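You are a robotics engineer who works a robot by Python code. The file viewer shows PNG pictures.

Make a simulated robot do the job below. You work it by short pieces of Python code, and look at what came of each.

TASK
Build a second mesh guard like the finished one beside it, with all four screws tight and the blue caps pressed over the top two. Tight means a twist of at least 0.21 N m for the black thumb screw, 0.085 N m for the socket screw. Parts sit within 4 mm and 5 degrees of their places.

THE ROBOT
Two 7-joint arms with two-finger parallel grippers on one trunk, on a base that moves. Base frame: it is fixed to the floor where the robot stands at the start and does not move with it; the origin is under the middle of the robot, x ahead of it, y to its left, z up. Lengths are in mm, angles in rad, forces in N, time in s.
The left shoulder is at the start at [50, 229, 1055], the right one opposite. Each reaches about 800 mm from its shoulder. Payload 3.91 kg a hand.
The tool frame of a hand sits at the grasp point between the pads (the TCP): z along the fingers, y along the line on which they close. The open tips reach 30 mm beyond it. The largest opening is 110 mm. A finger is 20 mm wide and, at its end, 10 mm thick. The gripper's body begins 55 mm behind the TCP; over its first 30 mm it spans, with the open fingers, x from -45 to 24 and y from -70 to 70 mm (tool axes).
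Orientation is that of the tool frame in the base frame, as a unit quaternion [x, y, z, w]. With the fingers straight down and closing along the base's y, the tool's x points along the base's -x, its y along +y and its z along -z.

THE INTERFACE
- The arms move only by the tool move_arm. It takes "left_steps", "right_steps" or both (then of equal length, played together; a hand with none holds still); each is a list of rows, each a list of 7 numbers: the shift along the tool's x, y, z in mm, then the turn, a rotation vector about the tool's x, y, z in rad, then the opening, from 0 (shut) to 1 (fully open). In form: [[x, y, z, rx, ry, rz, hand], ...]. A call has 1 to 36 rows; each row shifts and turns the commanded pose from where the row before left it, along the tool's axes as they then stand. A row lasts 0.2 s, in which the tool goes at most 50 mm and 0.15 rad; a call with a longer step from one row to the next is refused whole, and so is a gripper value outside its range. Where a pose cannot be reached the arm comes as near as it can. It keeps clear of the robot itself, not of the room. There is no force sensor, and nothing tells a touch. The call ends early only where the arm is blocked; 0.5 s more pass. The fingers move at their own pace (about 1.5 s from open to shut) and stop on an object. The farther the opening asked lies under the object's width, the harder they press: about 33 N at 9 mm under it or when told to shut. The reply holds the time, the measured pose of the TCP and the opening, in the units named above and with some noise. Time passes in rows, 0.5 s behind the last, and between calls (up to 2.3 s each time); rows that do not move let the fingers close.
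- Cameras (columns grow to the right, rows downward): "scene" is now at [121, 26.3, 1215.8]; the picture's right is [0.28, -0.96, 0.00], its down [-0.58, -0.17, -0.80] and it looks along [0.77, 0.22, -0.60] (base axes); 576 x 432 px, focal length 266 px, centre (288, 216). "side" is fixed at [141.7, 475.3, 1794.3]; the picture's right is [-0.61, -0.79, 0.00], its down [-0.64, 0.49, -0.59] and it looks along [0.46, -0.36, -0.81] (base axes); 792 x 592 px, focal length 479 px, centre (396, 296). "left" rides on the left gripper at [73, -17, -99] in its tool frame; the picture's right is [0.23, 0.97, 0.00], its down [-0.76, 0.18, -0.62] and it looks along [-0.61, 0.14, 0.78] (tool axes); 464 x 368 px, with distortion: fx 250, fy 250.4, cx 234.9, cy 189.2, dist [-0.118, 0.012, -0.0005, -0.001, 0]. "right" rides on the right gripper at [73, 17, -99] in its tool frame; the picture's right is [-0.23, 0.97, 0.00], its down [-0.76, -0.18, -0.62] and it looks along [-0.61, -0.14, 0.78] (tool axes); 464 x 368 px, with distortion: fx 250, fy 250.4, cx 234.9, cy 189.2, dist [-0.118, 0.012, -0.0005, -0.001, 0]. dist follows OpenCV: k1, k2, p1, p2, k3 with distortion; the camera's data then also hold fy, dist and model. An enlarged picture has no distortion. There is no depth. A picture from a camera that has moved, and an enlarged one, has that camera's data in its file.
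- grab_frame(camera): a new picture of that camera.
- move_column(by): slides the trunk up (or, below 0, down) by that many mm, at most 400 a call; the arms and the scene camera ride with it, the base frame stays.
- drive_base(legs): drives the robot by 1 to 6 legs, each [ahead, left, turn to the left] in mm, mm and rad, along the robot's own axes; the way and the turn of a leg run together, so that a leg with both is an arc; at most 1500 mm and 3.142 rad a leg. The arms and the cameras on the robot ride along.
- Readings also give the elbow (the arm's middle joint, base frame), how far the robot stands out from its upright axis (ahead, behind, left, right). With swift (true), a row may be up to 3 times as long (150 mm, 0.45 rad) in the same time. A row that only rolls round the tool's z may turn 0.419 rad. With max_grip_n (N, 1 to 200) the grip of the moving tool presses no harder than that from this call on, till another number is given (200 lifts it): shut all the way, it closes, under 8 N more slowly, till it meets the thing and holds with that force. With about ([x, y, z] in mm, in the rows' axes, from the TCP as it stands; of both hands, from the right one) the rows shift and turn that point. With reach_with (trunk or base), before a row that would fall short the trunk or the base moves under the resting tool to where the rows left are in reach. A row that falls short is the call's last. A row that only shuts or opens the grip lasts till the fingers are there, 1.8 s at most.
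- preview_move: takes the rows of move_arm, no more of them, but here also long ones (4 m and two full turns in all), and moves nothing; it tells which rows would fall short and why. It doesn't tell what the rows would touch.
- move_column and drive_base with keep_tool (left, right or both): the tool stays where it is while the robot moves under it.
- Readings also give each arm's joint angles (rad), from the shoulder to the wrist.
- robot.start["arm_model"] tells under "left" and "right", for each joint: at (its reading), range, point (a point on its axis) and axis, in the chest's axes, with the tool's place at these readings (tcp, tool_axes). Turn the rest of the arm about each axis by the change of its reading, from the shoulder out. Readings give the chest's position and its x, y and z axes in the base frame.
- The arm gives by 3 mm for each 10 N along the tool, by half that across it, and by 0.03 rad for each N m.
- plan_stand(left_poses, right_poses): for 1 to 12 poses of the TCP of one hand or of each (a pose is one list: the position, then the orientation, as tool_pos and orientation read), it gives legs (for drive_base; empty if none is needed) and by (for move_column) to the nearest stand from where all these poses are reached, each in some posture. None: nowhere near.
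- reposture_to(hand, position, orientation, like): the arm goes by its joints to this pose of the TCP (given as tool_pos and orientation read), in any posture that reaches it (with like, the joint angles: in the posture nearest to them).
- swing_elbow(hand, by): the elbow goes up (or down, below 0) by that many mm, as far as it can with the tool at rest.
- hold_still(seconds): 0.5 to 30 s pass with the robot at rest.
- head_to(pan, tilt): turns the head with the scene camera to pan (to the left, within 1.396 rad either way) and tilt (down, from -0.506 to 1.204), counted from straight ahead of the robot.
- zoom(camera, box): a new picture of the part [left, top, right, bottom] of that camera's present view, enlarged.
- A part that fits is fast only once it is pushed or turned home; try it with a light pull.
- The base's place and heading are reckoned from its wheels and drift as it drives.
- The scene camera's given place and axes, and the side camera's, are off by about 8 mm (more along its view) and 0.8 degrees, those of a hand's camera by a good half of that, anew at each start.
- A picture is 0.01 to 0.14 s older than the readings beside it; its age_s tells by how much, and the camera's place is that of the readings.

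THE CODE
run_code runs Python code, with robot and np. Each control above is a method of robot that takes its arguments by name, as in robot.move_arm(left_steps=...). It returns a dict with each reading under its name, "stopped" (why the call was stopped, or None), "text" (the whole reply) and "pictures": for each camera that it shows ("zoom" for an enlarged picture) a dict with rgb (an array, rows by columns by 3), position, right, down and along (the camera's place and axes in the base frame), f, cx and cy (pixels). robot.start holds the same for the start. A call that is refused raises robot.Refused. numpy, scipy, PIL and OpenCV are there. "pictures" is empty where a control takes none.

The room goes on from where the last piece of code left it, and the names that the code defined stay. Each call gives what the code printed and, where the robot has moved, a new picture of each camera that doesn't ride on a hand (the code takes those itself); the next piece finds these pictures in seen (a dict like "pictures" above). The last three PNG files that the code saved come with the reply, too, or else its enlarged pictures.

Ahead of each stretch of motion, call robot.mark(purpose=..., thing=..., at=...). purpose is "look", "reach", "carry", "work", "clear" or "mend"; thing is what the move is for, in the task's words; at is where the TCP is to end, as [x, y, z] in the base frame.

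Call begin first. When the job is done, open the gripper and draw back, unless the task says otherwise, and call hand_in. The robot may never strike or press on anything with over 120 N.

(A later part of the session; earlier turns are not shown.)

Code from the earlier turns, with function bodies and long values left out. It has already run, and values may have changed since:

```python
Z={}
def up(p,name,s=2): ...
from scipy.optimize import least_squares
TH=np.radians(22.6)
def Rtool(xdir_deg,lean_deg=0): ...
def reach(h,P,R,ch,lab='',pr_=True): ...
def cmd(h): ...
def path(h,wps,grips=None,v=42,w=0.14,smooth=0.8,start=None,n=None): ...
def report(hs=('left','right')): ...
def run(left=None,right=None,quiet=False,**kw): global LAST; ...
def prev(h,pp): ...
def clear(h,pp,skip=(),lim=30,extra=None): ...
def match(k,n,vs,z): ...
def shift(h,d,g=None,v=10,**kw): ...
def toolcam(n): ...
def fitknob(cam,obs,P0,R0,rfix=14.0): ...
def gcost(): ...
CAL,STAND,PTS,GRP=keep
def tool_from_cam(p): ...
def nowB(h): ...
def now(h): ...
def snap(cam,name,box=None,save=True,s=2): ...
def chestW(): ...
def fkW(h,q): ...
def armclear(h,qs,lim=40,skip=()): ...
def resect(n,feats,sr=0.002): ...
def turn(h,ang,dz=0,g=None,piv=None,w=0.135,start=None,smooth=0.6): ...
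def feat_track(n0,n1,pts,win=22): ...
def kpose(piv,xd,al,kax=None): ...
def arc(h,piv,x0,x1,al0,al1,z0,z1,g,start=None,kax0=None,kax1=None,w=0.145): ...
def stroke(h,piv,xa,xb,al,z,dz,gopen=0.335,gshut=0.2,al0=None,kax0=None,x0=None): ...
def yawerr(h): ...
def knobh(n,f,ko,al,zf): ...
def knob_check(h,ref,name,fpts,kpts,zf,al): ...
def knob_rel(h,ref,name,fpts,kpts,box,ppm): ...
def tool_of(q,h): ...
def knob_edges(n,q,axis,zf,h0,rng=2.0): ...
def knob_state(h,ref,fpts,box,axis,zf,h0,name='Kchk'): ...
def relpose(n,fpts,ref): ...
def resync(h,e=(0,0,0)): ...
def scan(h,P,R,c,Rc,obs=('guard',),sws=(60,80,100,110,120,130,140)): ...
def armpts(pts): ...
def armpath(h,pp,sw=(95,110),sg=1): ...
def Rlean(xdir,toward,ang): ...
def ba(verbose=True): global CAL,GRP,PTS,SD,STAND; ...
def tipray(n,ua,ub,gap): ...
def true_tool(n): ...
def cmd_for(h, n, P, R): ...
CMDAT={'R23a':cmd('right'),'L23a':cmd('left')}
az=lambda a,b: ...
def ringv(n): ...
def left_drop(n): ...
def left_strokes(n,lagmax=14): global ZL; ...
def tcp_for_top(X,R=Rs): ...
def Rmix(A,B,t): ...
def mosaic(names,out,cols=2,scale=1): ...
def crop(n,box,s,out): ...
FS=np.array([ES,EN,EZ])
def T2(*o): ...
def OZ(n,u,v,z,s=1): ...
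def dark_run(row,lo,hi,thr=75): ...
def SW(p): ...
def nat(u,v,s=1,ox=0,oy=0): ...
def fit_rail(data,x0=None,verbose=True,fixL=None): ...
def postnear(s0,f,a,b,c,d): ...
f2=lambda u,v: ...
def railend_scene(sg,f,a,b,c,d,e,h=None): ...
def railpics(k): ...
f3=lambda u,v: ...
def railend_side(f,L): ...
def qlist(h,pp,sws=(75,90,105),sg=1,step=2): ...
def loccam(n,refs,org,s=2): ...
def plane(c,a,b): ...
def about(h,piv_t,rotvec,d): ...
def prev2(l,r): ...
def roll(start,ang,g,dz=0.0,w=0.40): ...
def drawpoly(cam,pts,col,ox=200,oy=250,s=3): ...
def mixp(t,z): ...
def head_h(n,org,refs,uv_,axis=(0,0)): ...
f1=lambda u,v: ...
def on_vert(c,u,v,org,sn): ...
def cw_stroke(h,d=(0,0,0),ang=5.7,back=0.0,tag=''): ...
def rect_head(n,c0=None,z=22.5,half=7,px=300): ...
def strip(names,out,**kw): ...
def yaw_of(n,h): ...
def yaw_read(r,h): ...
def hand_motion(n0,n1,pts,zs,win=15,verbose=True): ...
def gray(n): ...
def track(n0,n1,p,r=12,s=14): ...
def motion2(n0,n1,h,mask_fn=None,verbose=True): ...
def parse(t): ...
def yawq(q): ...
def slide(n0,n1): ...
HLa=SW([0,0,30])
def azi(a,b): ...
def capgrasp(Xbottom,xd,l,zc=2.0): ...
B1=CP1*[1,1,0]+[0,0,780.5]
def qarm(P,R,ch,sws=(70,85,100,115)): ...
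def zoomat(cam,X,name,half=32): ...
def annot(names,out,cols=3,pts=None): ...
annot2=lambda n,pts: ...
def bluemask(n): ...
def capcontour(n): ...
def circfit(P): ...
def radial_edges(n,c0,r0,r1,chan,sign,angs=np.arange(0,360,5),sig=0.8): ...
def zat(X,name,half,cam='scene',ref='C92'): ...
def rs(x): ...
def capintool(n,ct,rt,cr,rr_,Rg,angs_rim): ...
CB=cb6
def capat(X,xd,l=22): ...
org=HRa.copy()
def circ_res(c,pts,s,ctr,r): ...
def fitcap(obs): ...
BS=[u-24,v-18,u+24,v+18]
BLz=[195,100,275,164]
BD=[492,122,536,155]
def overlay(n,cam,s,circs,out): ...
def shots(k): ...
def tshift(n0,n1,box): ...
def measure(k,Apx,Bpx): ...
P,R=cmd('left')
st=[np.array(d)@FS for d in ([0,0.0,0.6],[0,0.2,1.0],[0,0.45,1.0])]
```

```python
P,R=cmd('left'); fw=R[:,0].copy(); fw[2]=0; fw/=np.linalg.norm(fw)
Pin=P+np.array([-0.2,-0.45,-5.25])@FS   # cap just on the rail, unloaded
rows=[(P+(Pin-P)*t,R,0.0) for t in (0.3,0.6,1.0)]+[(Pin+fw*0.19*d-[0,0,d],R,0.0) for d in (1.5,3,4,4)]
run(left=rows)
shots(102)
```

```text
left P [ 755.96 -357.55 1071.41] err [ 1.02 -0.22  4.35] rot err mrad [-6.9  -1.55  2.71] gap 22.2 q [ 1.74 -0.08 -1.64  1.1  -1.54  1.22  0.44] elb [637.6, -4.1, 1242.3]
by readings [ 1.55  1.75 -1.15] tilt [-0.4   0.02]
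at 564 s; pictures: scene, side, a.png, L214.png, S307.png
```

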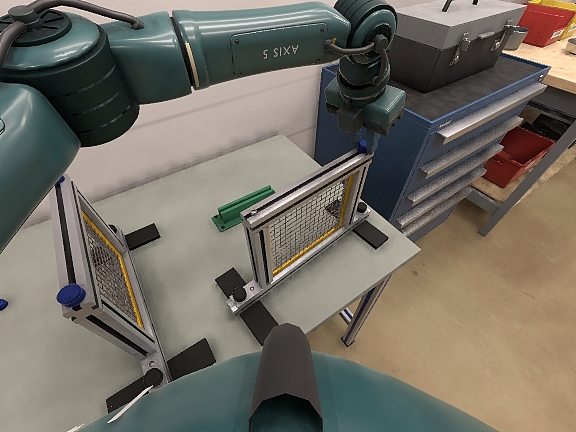

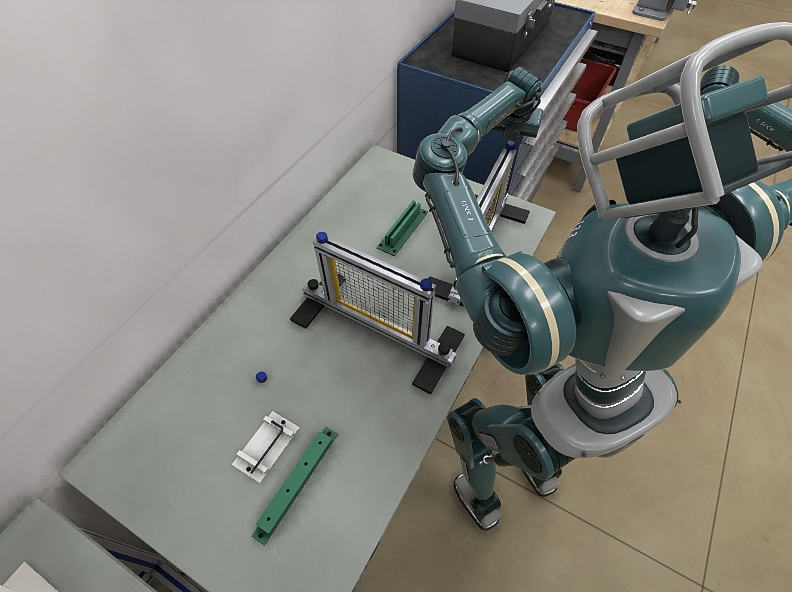

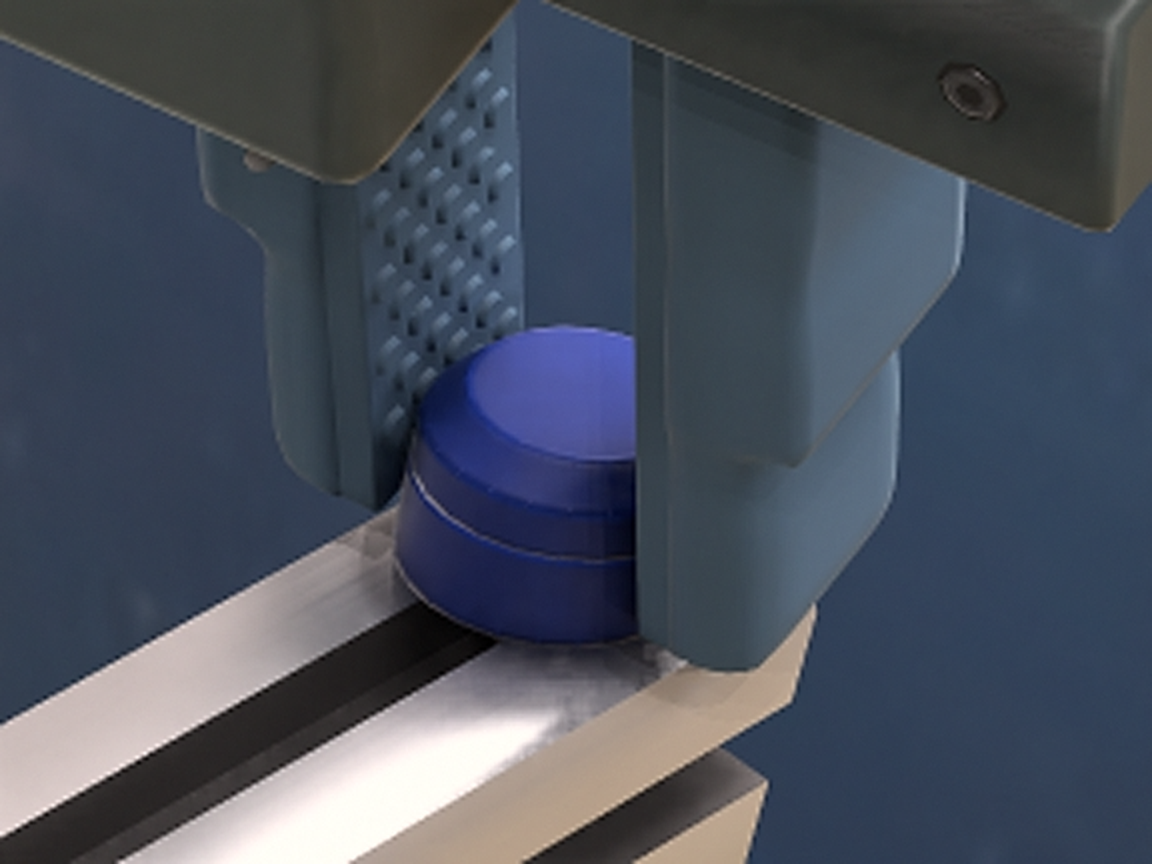

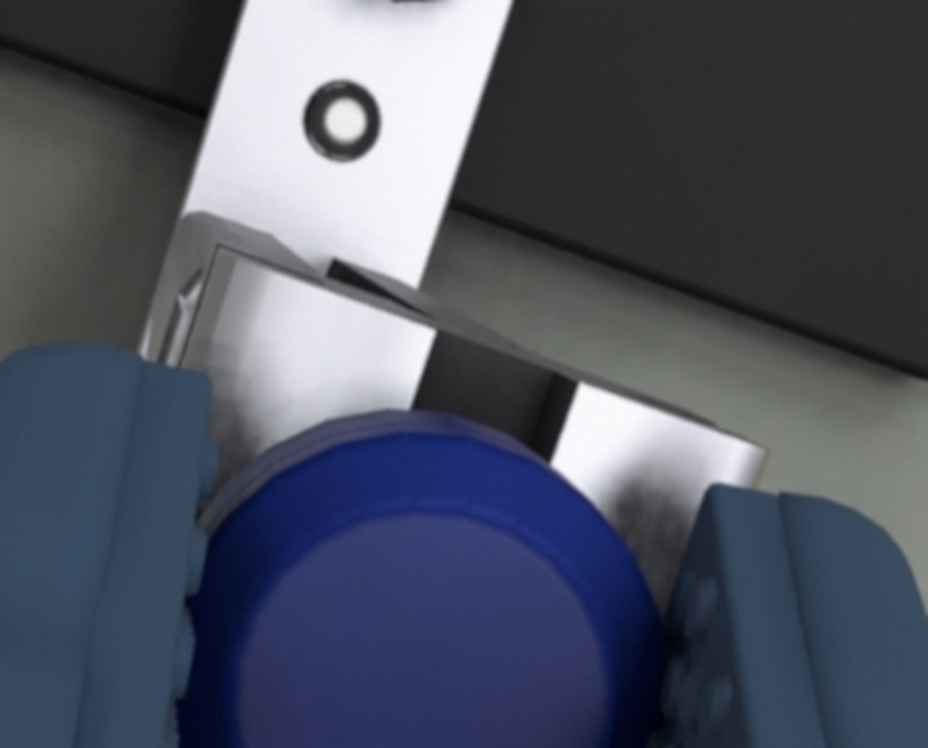

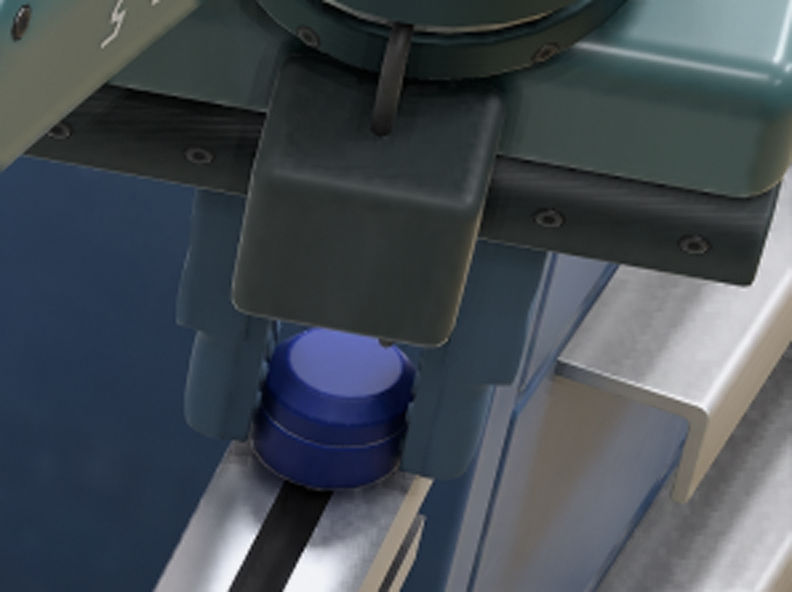

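```python
measure(102,(437,330),(579,383))
print(FS@(cmd('left')[0]+cmd('left')[1]@CB-org))
```

```text
cap px shifts [-17.67  86.73] 0.99 [-4.48 41.4 ] 1.0 [0.71 0.17] 1.0 rail px [-6.43  5.54]
L214 shift mm [-1.91  1.33] res mm 0.22
cap bottom centre (s,n,z) [0.53 0.25 1.39] max res 0.6072767650631796
cap bottom centre (s,n,z) [0.45 0.35 1.05] max res 0.3444077602718476
[ 0.65  0.99 -5.55]
at 564 s; pictures: none, as the robot has not moved
```

```python
snap('scene','C103',save=False)
zat(PTS['capNear']-[3,1,10],'C104',26,ref='C103'); up(Z['C104'],'a.png',2)
snap('side','S308',[407,270,447,300]); snap('side','S309',[301,222,341,252])
```

```text
at 564 s; pictures: a.png, S308.png, S309.png
```

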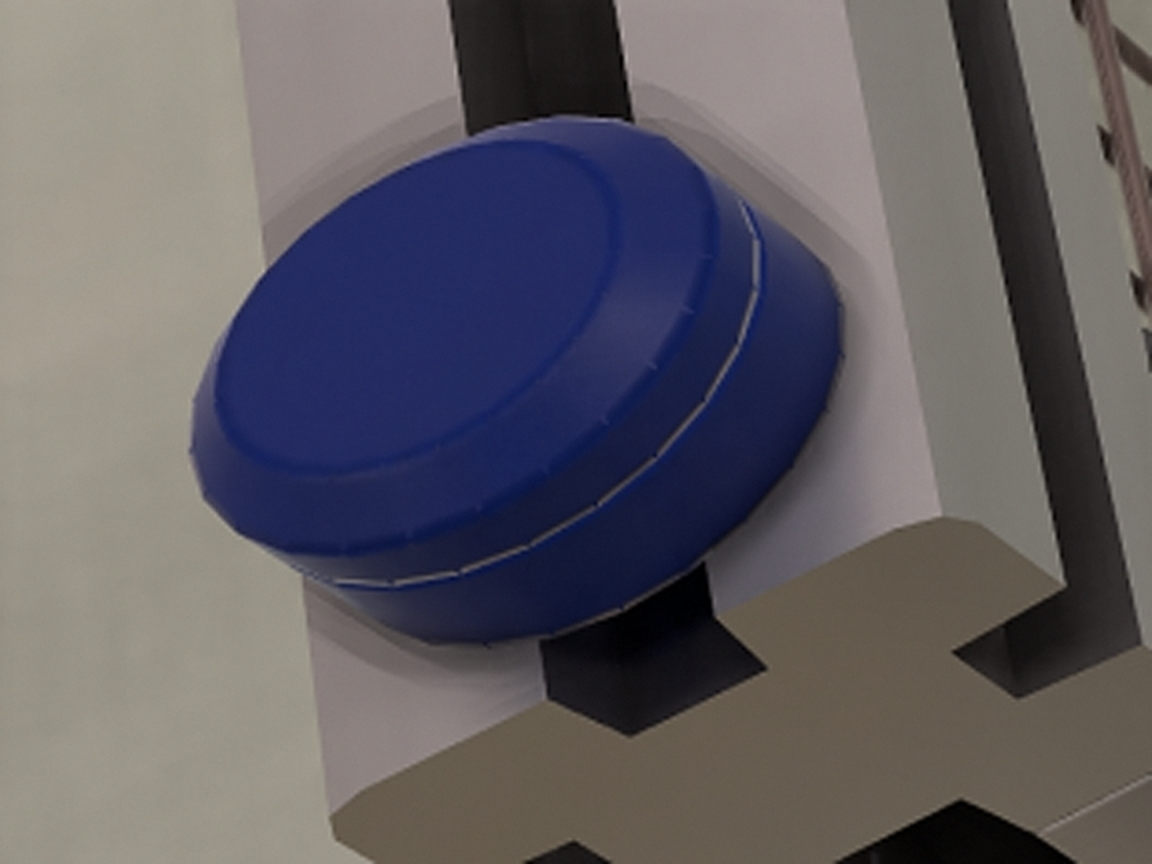

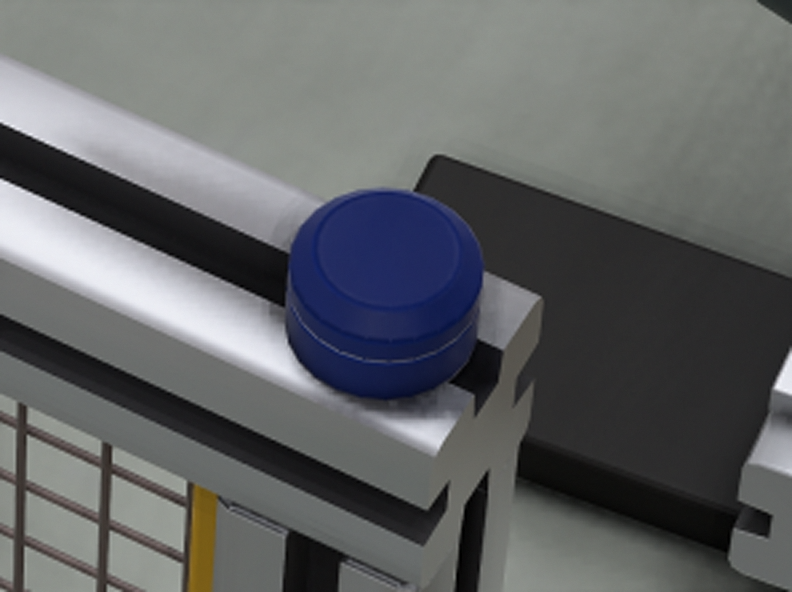

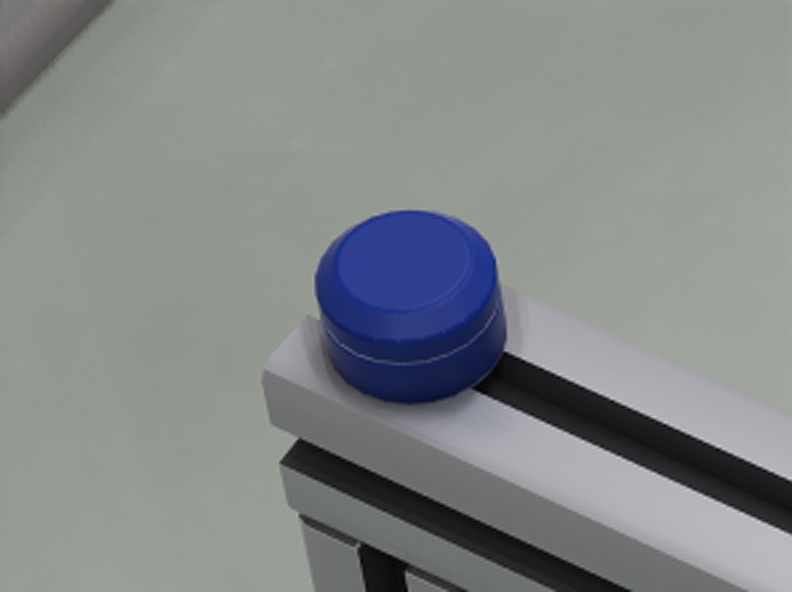

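```python
th=np.radians(TH) if TH>3 else TH
EU=np.array([np.cos(th),np.sin(th),0]);EV=np.array([-np.sin(th),np.cos(th),0])
a1=OZ('C104',549,699,1039.2,2);b1=OZ('C104',714,619,1039.2,2); print(a1,b1,np.linalg.norm(a1-b1))
o2=(a1+b1)/2; toS=lambda d: FS@d
c1=loccam('C104',[(toS(4*EV),(549,699)),(toS(-4*EV),(714,619))],o2,2)
c2=loccam('S308',[(toS(4*EV),(473,395)),(toS(-4*EV),(503,353))],o2,1)
t1=[(216,390),(240,450),(320,472),(430,447),(540,377),(610,270),(612,195),(540,140),(400,172),(270,272)]
bo1=[(840,300),(842,355),(827,408),(793,465),(745,522),(690,568),(622,608),(553,636),(490,645),(430,642)]
t2=[(316,252),(335,208),(388,191),(440,211),(459,252),(438,293),(388,308),(335,290)]
bo2=[(287,335),(310,373),(350,394),(385,399),(425,391),(458,371),(475,340)]
def rs(x,free):
    c=o2+x[0]*EU+x[1]*EV+[0,0,x[2]]; H,r,rt=(x[3],x[4],x[5]) if free else (15,12,8.7)
    return np.array(circ_res(c1,t1,2,c+[0,0,H],rt)+circ_res(c1,bo1,2,c,r)+circ_res(c2,t2,1,c+[0,0,H],rt)+circ_res(c2,bo2,1,c,r))
for free in (0,1):
    s=least_squares(rs,[15,0,0,15,12,8.7],args=(free,)); print(s.x,np.abs(s.fun).max())
```

```text
[ 536.18   76.5  1039.2 ] [ 539.03   69.45 1039.2 ] 7.608708867086219
C104 shift mm [-0. -0.] res mm 0.29
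S308 shift mm [-0.43  0.74] res mm 0.22
[14.94 -0.21  0.35 15.   12.    8.7 ] 0.7155888494094125
[14.92 -0.21  0.39 14.74 11.84  8.96] 0.2974807526743284
at 564 s; pictures: none, as the robot has not moved
```

```python
run(left=[(Pin+fw*0.19*d-[0,0,d],R,0.0) for d in (5.5,7,7)])
shots(103)
```

```text
left P [ 755.09 -358.56 1072.34] err [-0.18 -0.76  8.28] rot err mrad [-7.87 -3.5   2.81] gap 22.2 q [ 1.74 -0.08 -1.64  1.1  -1.54  1.22  0.45] elb [637.6, -4.1, 1242.3]
by readings [ 2.09  0.55 -0.21] tilt [-0.5  -0.05]
at 565 s; pictures: scene, side, a.png, L215.png, S308.png
```

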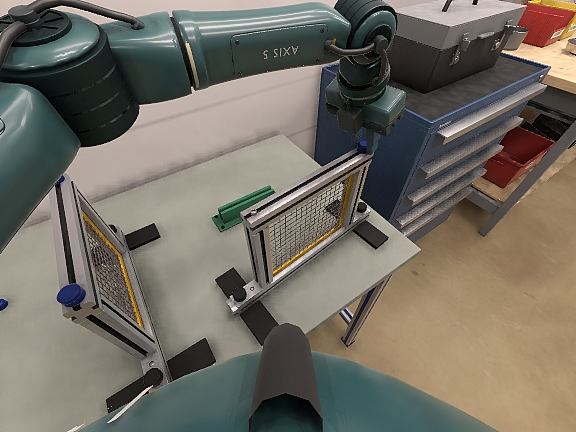

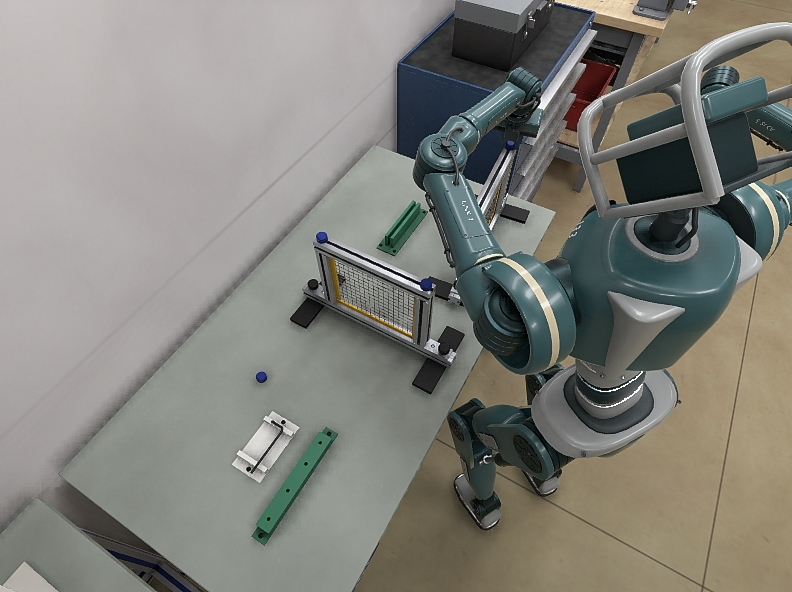

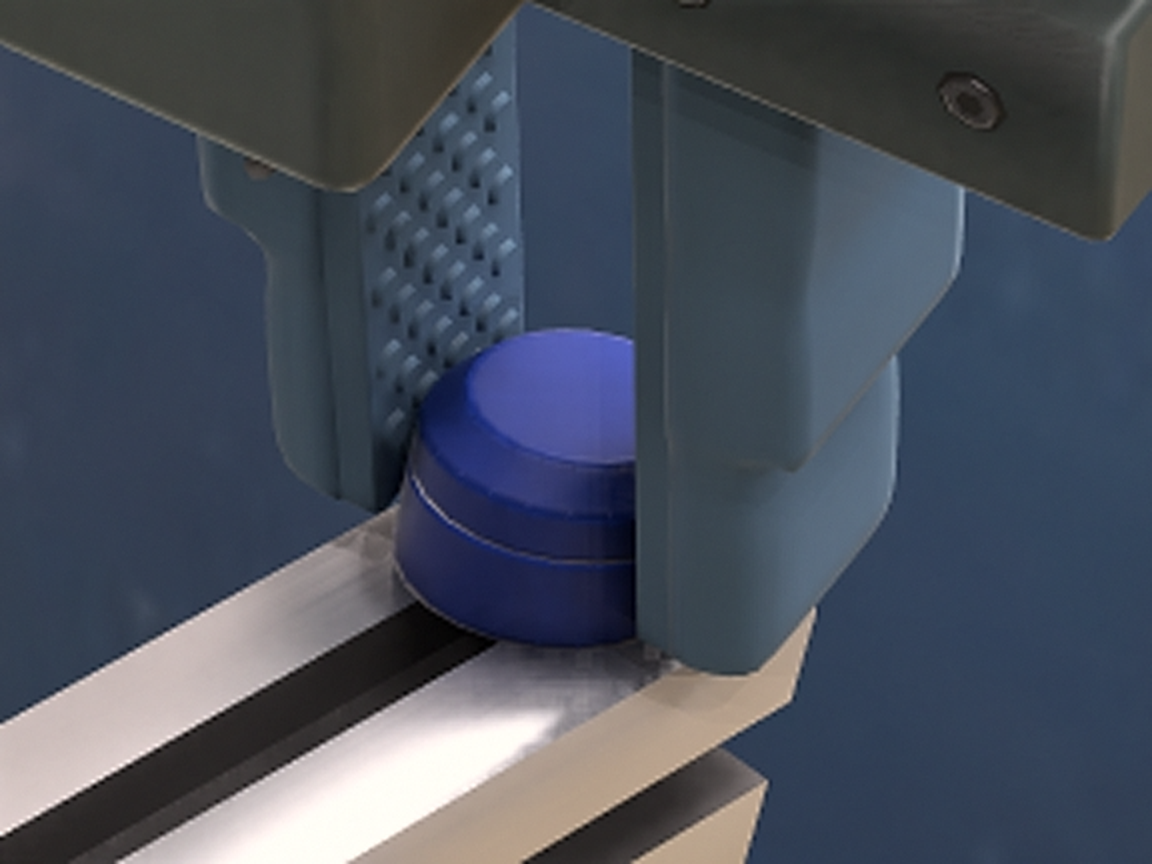

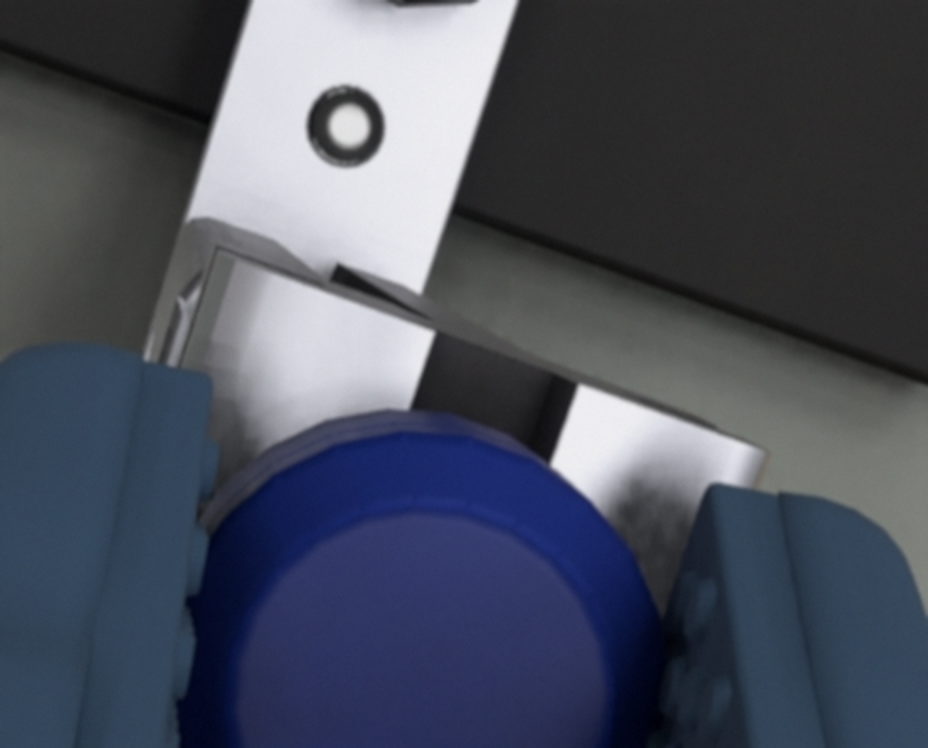

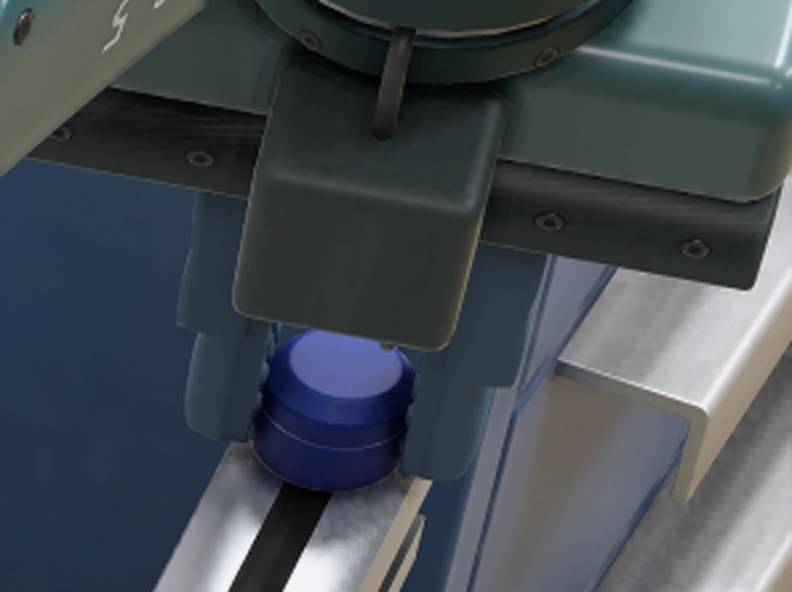

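```python
run(left=[(Pin+fw*0.19*d-[0,0,d],R,0.0) for d in (4,1,-1,-2,-3,-3)])
shots(104)
measure2=None
```

```text
left P [ 755.97 -358.36 1072.3 ] err [ 1.79 -2.11 -1.76] rot err mrad [-0.99  1.61  3.05] gap 22.2 q [ 1.75 -0.08 -1.64  1.1  -1.54  1.23  0.45] elb [639.0, -2.5, 1240.8]
by readings [ 2.04  1.38 -0.31] tilt [-0.01  0.02]
at 566 s; pictures: scene, side, a.png, L216.png, S309.png
```

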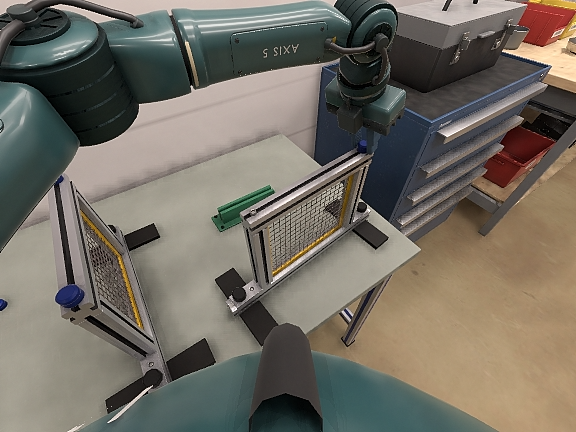

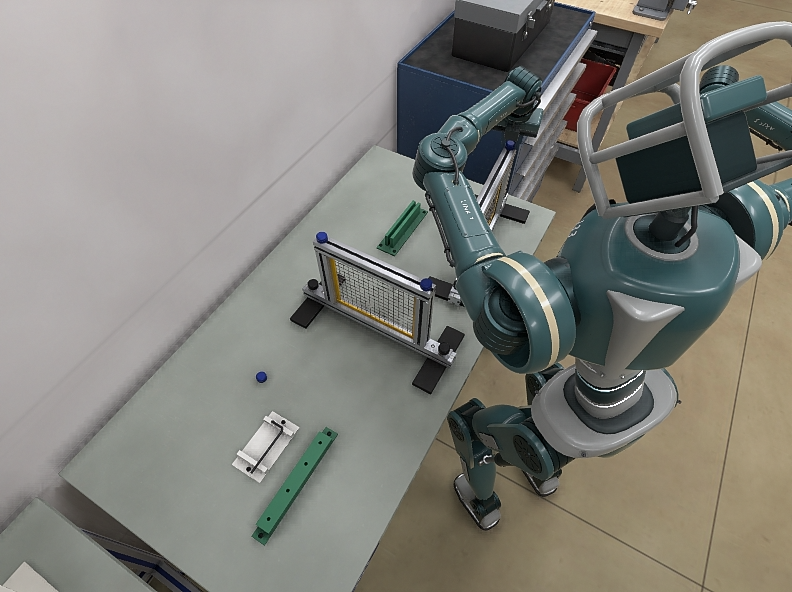

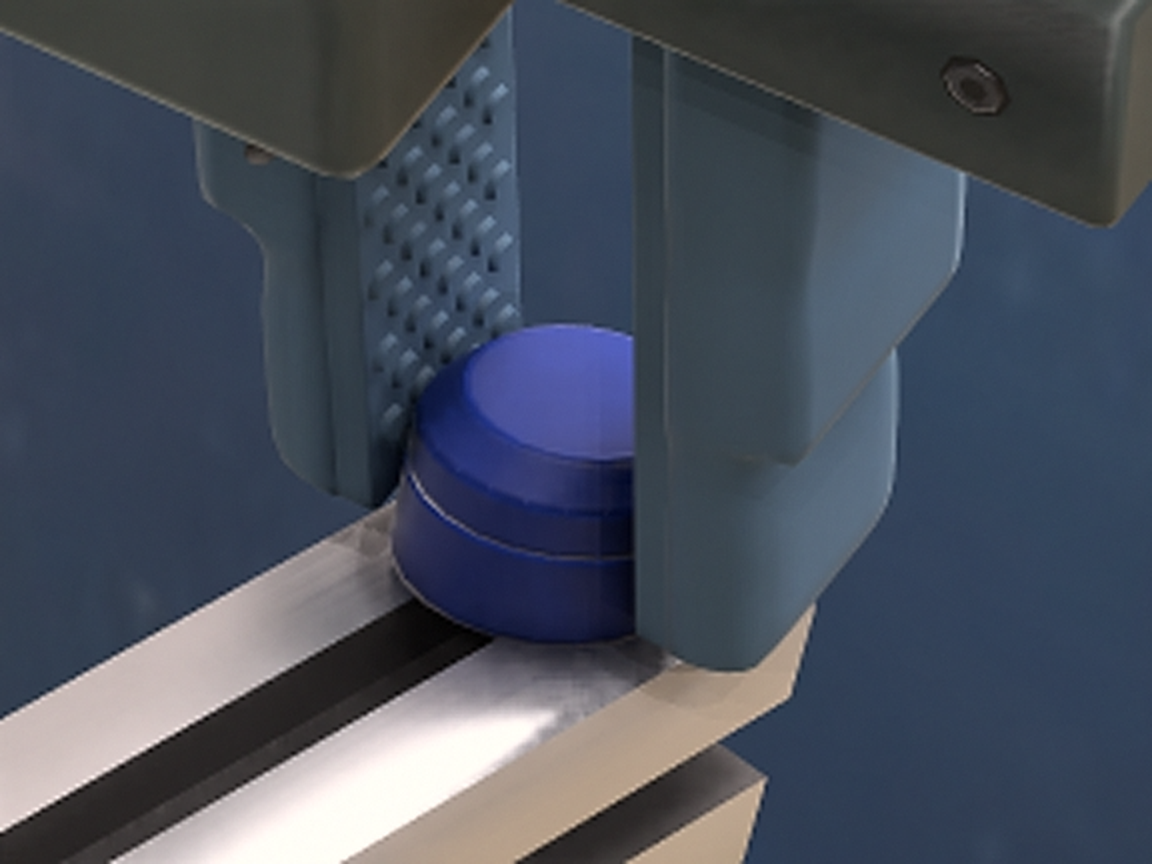

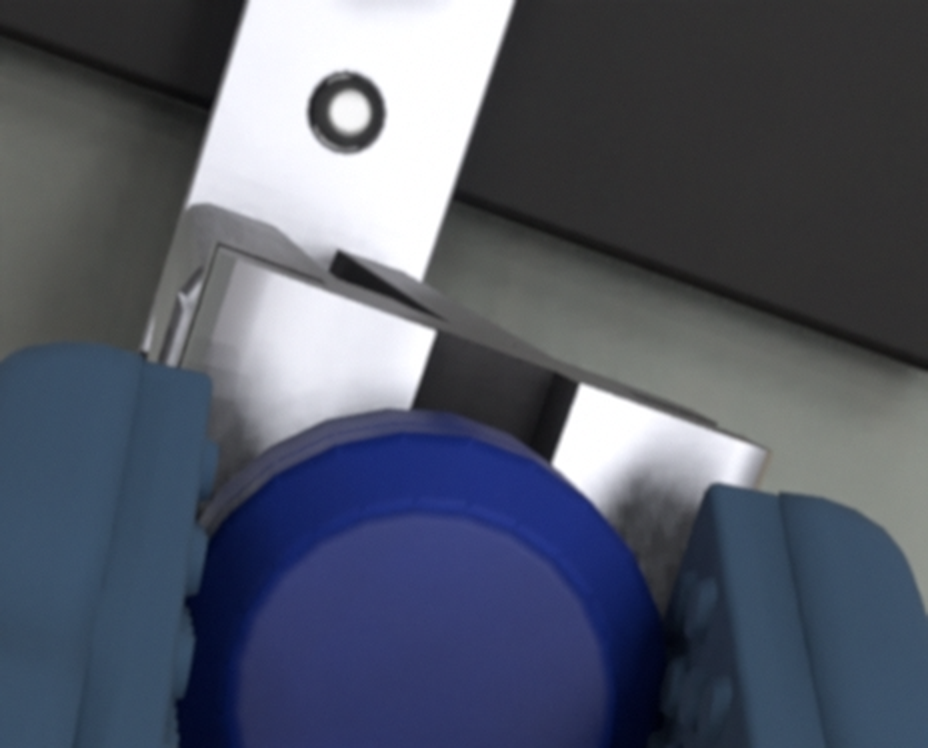

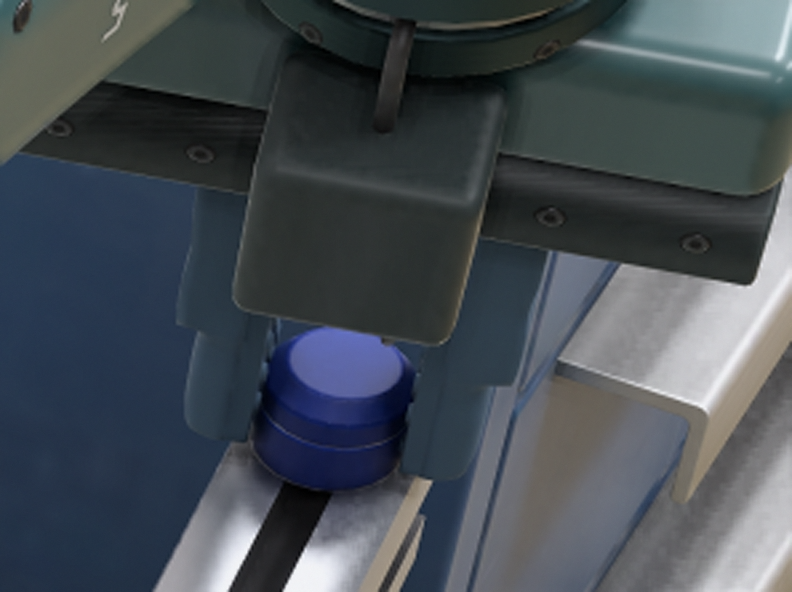

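```python
ch=chestW()
for xd in (-25,0,20): reach('left',*capgrasp(B1,xd,0),ch,'cap1 xd%d'%xd)
for xd in (-25,): reach('left',*capgrasp(HLa,xd,0),ch,'HL xd%d'%xd); reach('left',*capgrasp(HLa+[0,0,70],xd,0),ch,'HL up xd%d'%xd)
R1=Rtool(-10,0); G1=B1+[0,0,30.3]; H1=G1+[0,0,45]
P,R=cmd('left')
wps=[(P+[-4,8,40],R),((745,-230,1140),Rtool(-48,-18)),((715,60,1150),Rtool(-35,-10)),((700,290,1125),Rtool(-20,-3)),((716,405,980),R1),(H1,R1)]
pp=path('left',wps,[0.33,0.36,0.38,0.38,0.38,0.38],v=46,w=0.14); print(len(pp))
clear('left',pp,lim=60)
for sw in [(70,),(100,),(115,)]: armpath('left',pp,sw=sw)
qlist('left',pp,sws=(70,100),step=3)
r=prev('left',pp)
```

```text
cap1 xd-25 left L=527  | q6+1 sw -29..130 q7 -1.4..-0.5 q@70 [ 0.1  1.1 -0.   1.2 -2.1  1.5 -0.6] | q6-1 sw -29..130 q7 1.7..2.6 q@50 [ 0.1  0.9  0.3  1.2  0.8 -1.6  2.5]
cap1 xd0 left L=528  | q6+1 sw -29..130 q7 -1.0..-0.1 q@70 [ 0.1  1.1 -0.   1.2 -2.1  1.5 -0.1] | q6-1 sw -29..70 q7 2.1..3.0 q@20 [ 0.3  0.6  0.6  1.2  0.3 -1.8  2.6]
cap1 xd20 left L=529  | q6+1 sw -29..130 q7 -0.6..0.2 q@70 [ 0.1  1.1 -0.   1.2 -2.1  1.5  0.2] | q6-1 sw -29..130 q7 2.5..-2.9 q@70 [ 0.1  1.1 -0.   1.2  1.1 -1.5 -2.9]
HL xd-25 left L=387  | q6+1 sw 70..150 q7 1.2..0.8 q@110 [ 2.   0.4 -1.8  1.9 -1.2  1.4  1.2] | q6-1 sw 70..150 q7 -1.9..-2.3 q@110 [ 2.   0.4 -1.8  1.9  1.9 -1.4 -2. ]
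HL up xd-25 left L=406  | q6+1 sw 75..150 q7 1.3..0.7 q@115 [ 2.2  0.4 -1.8  1.8 -1.   1.5  1.1] | q6-1 sw 75..150 q7 -1.9..-2.4 q@115 [ 2.2  0.4 -1.8  1.8  2.1 -1.5 -2.1]
26
clear {('fing', 'panel'): (31.0, 0), ('fing', 'toprail'): (5.6, 0), ('fing', 'postR'): (35.6, 0), ('fing', 'guard'): (52.7, 14), ('fing', 'table'): (41.3, 25)}
arm clear {}
arm clear {}
arm clear {}
0 [ 754. -356. 1076.] 70 [ 1.5 -0.1 -1.2  1.1 -2.   1.5  0.4] | 100 [ 1.8 -0.1 -1.6  1.1 -1.5  1.2  0.4]
3 [ 748. -294. 1125.] 70 [ 1.6  0.  -1.2  1.3 -1.9  1.7  0.5] | 100 [ 1.9  0.1 -1.6  1.3 -1.5  1.3  0.5]
6 [ 738. -163. 1142.] 70 [ 1.5  0.4 -1.1  1.7 -1.7  1.8  0.6] | 100 [ 2.   0.5 -1.6  1.7 -1.4  1.4  0.6]
9 [ 724.  -29. 1147.] 70 [ 1.5  0.8 -1.   1.9 -1.6  1.9  0.6] | 100 [ 2.1  0.8 -1.8  1.9 -1.3  1.5  0.6] | 100 [-1.   2.3  1.4  1.9 -1.3  1.5  0.6]
12 [ 712.  104. 1145.] 70 [ 1.5  1.1 -1.   2.  -1.5  1.9  0.5] | 100 [ 2.5  1.1 -2.2  2.  -1.2  1.5  0.4] | 100 [-0.6  2.   0.9  2.  -1.2  1.5  0.4]
15 [ 704.  236. 1130.] 70 [ 1.2  1.4 -0.7  1.9 -1.5  2.   0.2] | 100 [ 0.   1.9  0.2  1.9 -1.2  1.5  0.1]
18 [ 707.  340. 1063.] 70 [-0.1  1.4  0.4  1.7 -1.7  1.9 -0. ] | 100 [ 0.3  1.8 -0.3  1.7 -1.3  1.5 -0. ]
21 [717. 406. 951.] 70 [-0.1  1.3  0.3  1.5 -1.9  1.7 -0.2] | 100 [ 0.6  1.6 -0.8  1.5 -1.5  1.4 -0.1]
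24 [721. 417. 858.] 70 [ 0.   1.1  0.1  1.3 -2.   1.6 -0.3] | 100 [ 0.3  1.4 -0.6  1.3 -1.6  1.2 -0.2]
25 [721. 418. 856.] 70 [ 0.   1.1  0.1  1.3 -2.   1.5 -0.3] | 100 [ 0.3  1.4 -0.6  1.3 -1.6  1.2 -0.2]
every row is in reach
at 566 s; pictures: scene, side
```

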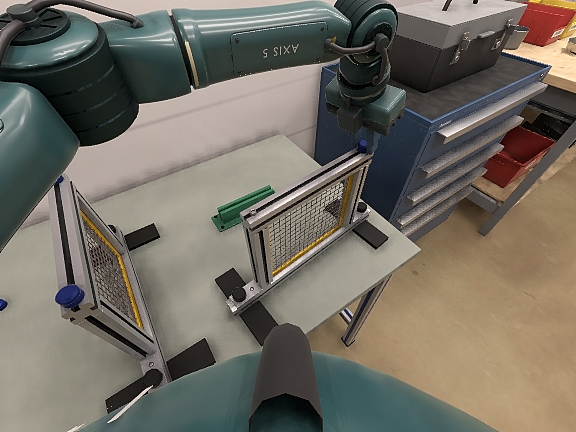

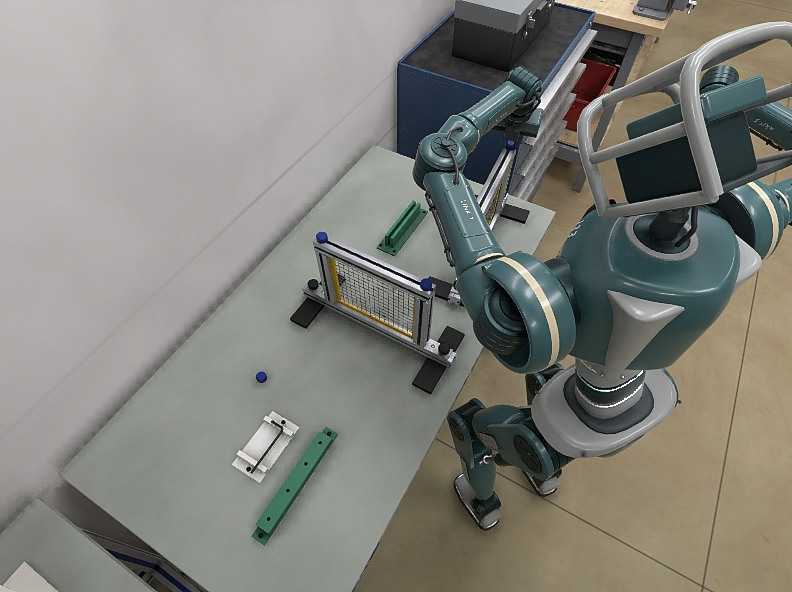

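```python
for p in pp[:4]: print(FS@(p[0]-P))
robot.mark(purpose='clear',thing='blue cap',at=[float(x) for x in P+[0,0,40]])
up1=[(P,R,0.33),(P+[0,0,8],R,0.33),(P+[-1,2,26],R,0.33)]
wps=[(P+[-3,20,52],R),((745,-230,1142),Rtool(-48,-18)),((715,60,1150),Rtool(-35,-10)),((700,290,1125),Rtool(-20,-3)),((716,405,980),R1),(H1,R1)]
run(left=up1,quiet=True)
snap('scene','C105',BS,save=False); snap('side','S310',BD,save=False); snap('left','L217',BLz,save=False)
mosaic(['C105','S310','L217'],'m.png',3)
report(('left',))
```

```text
[-0.51  0.01  2.27]
[-5.69  1.25 15.06]
[-24.75   8.54  36.34]
[-57.9   23.57  51.34]
left P [ 754.42 -355.76 1101.33] err [ 1.24 -1.52  1.27] rot err mrad [-2.85  0.48  2.92] gap 36.3 q [ 1.79 -0.08 -1.61  1.09 -1.51  1.27  0.43] elb [637.3, 0.9, 1256.6]
at 567 s; pictures: scene, side
```

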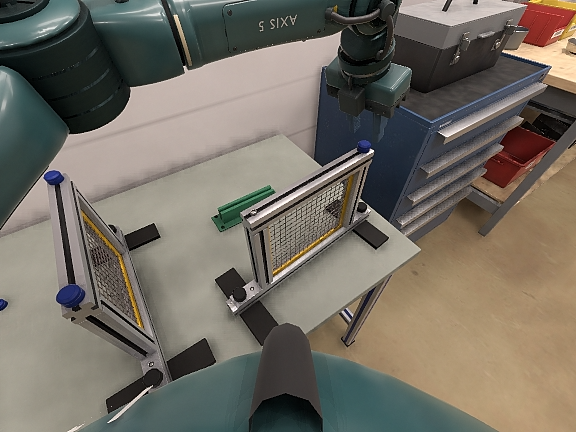

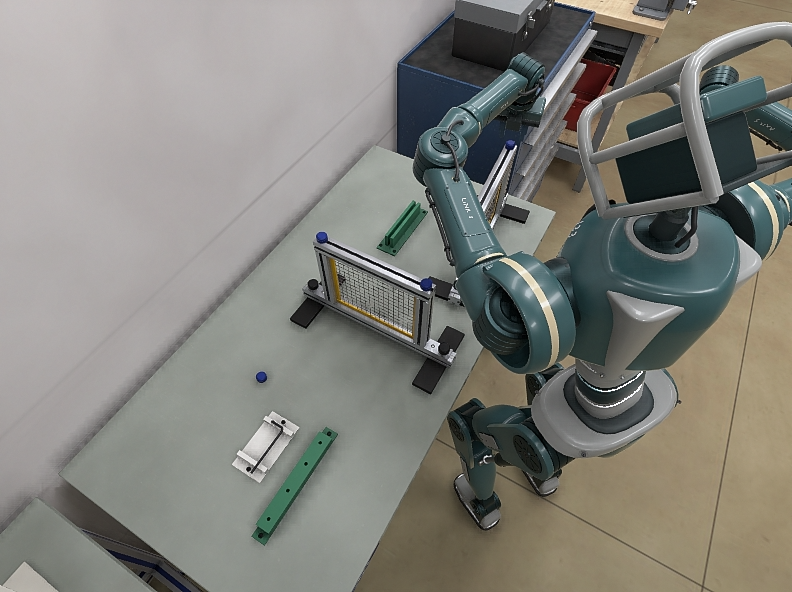

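```python
mosaic(['C105','S310','L217'],'m2.png',2)
ds,m1=tshift('C98','C105',(215,190,325,275)); dd,m2=tshift('S303','S310',(275,325,400,425)); print(ds*2,m1,dd,m2)
```

```text
[288.94   9.14] 0.7799190878868103 [-2.56 39.  ] 0.8903155326843262
at 567 s; pictures: m2.png
```

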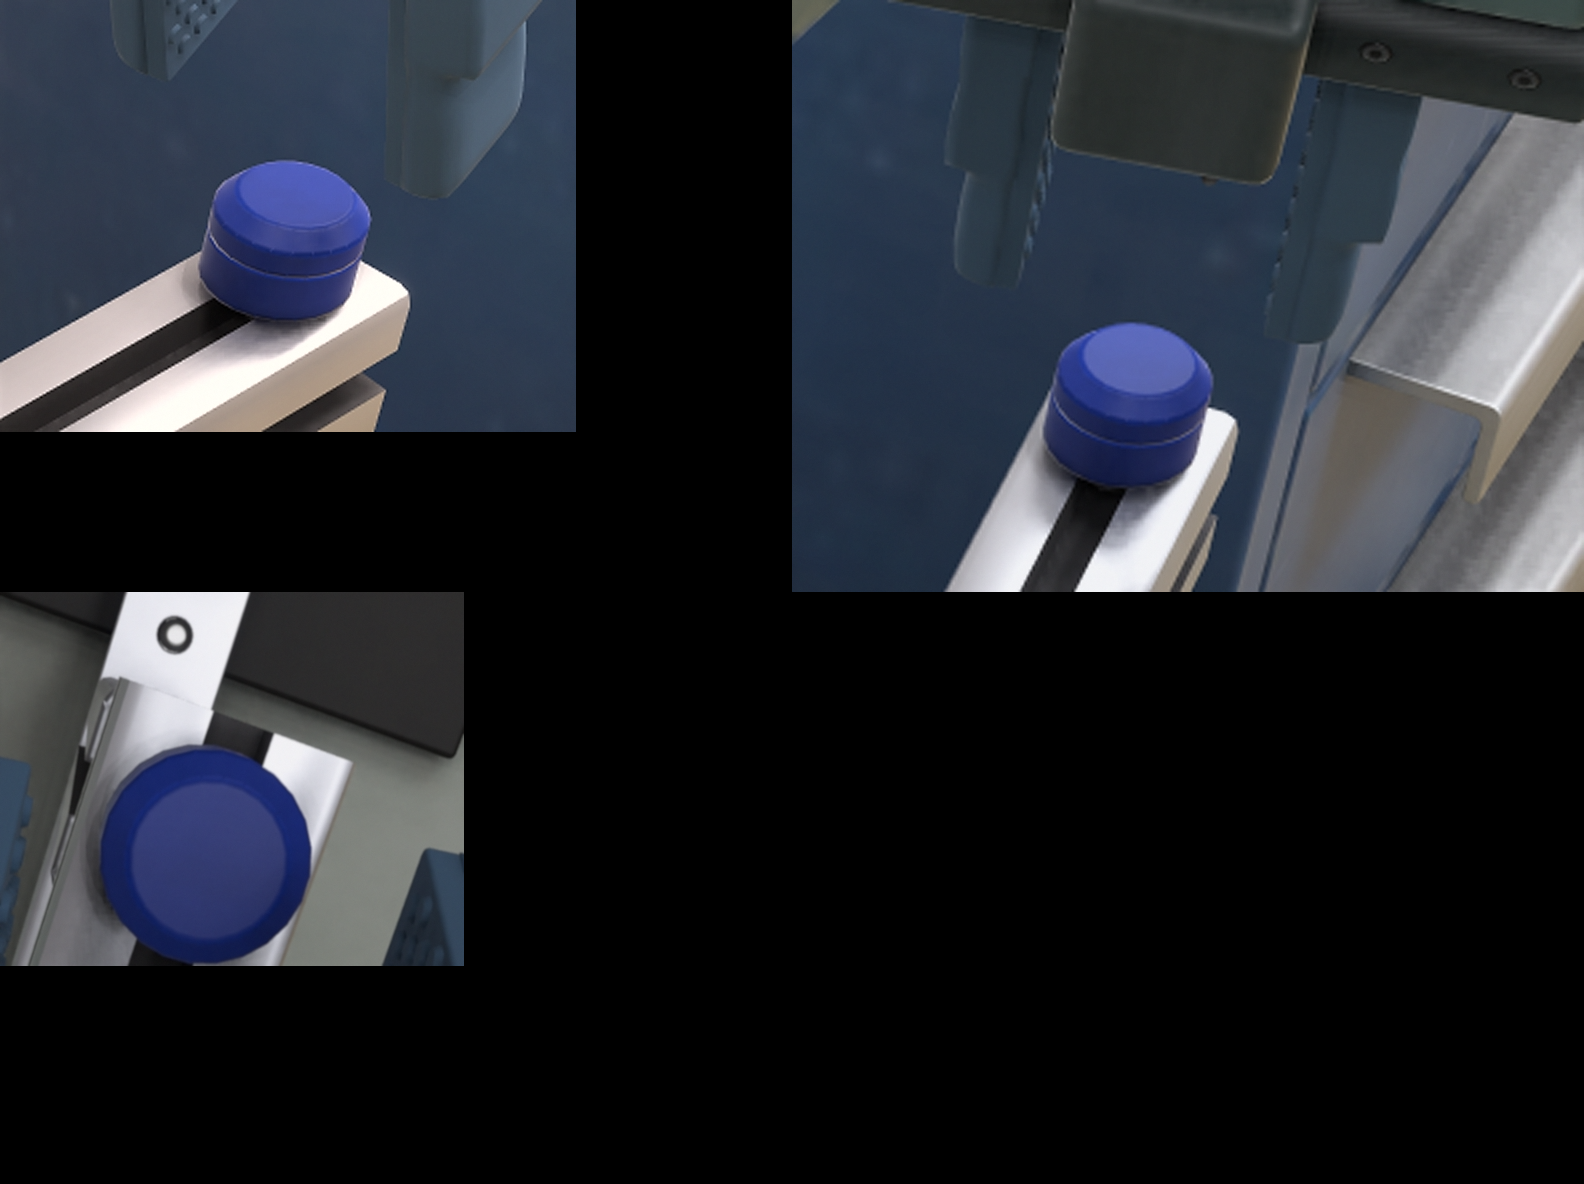

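```python
up(Z['C105'],'a.png',2); up(Z['L217'],'b.png',2); up(Z['S310'],'c.png',2)
```

```text
at 567 s; pictures: a.png, b.png, c.png
```

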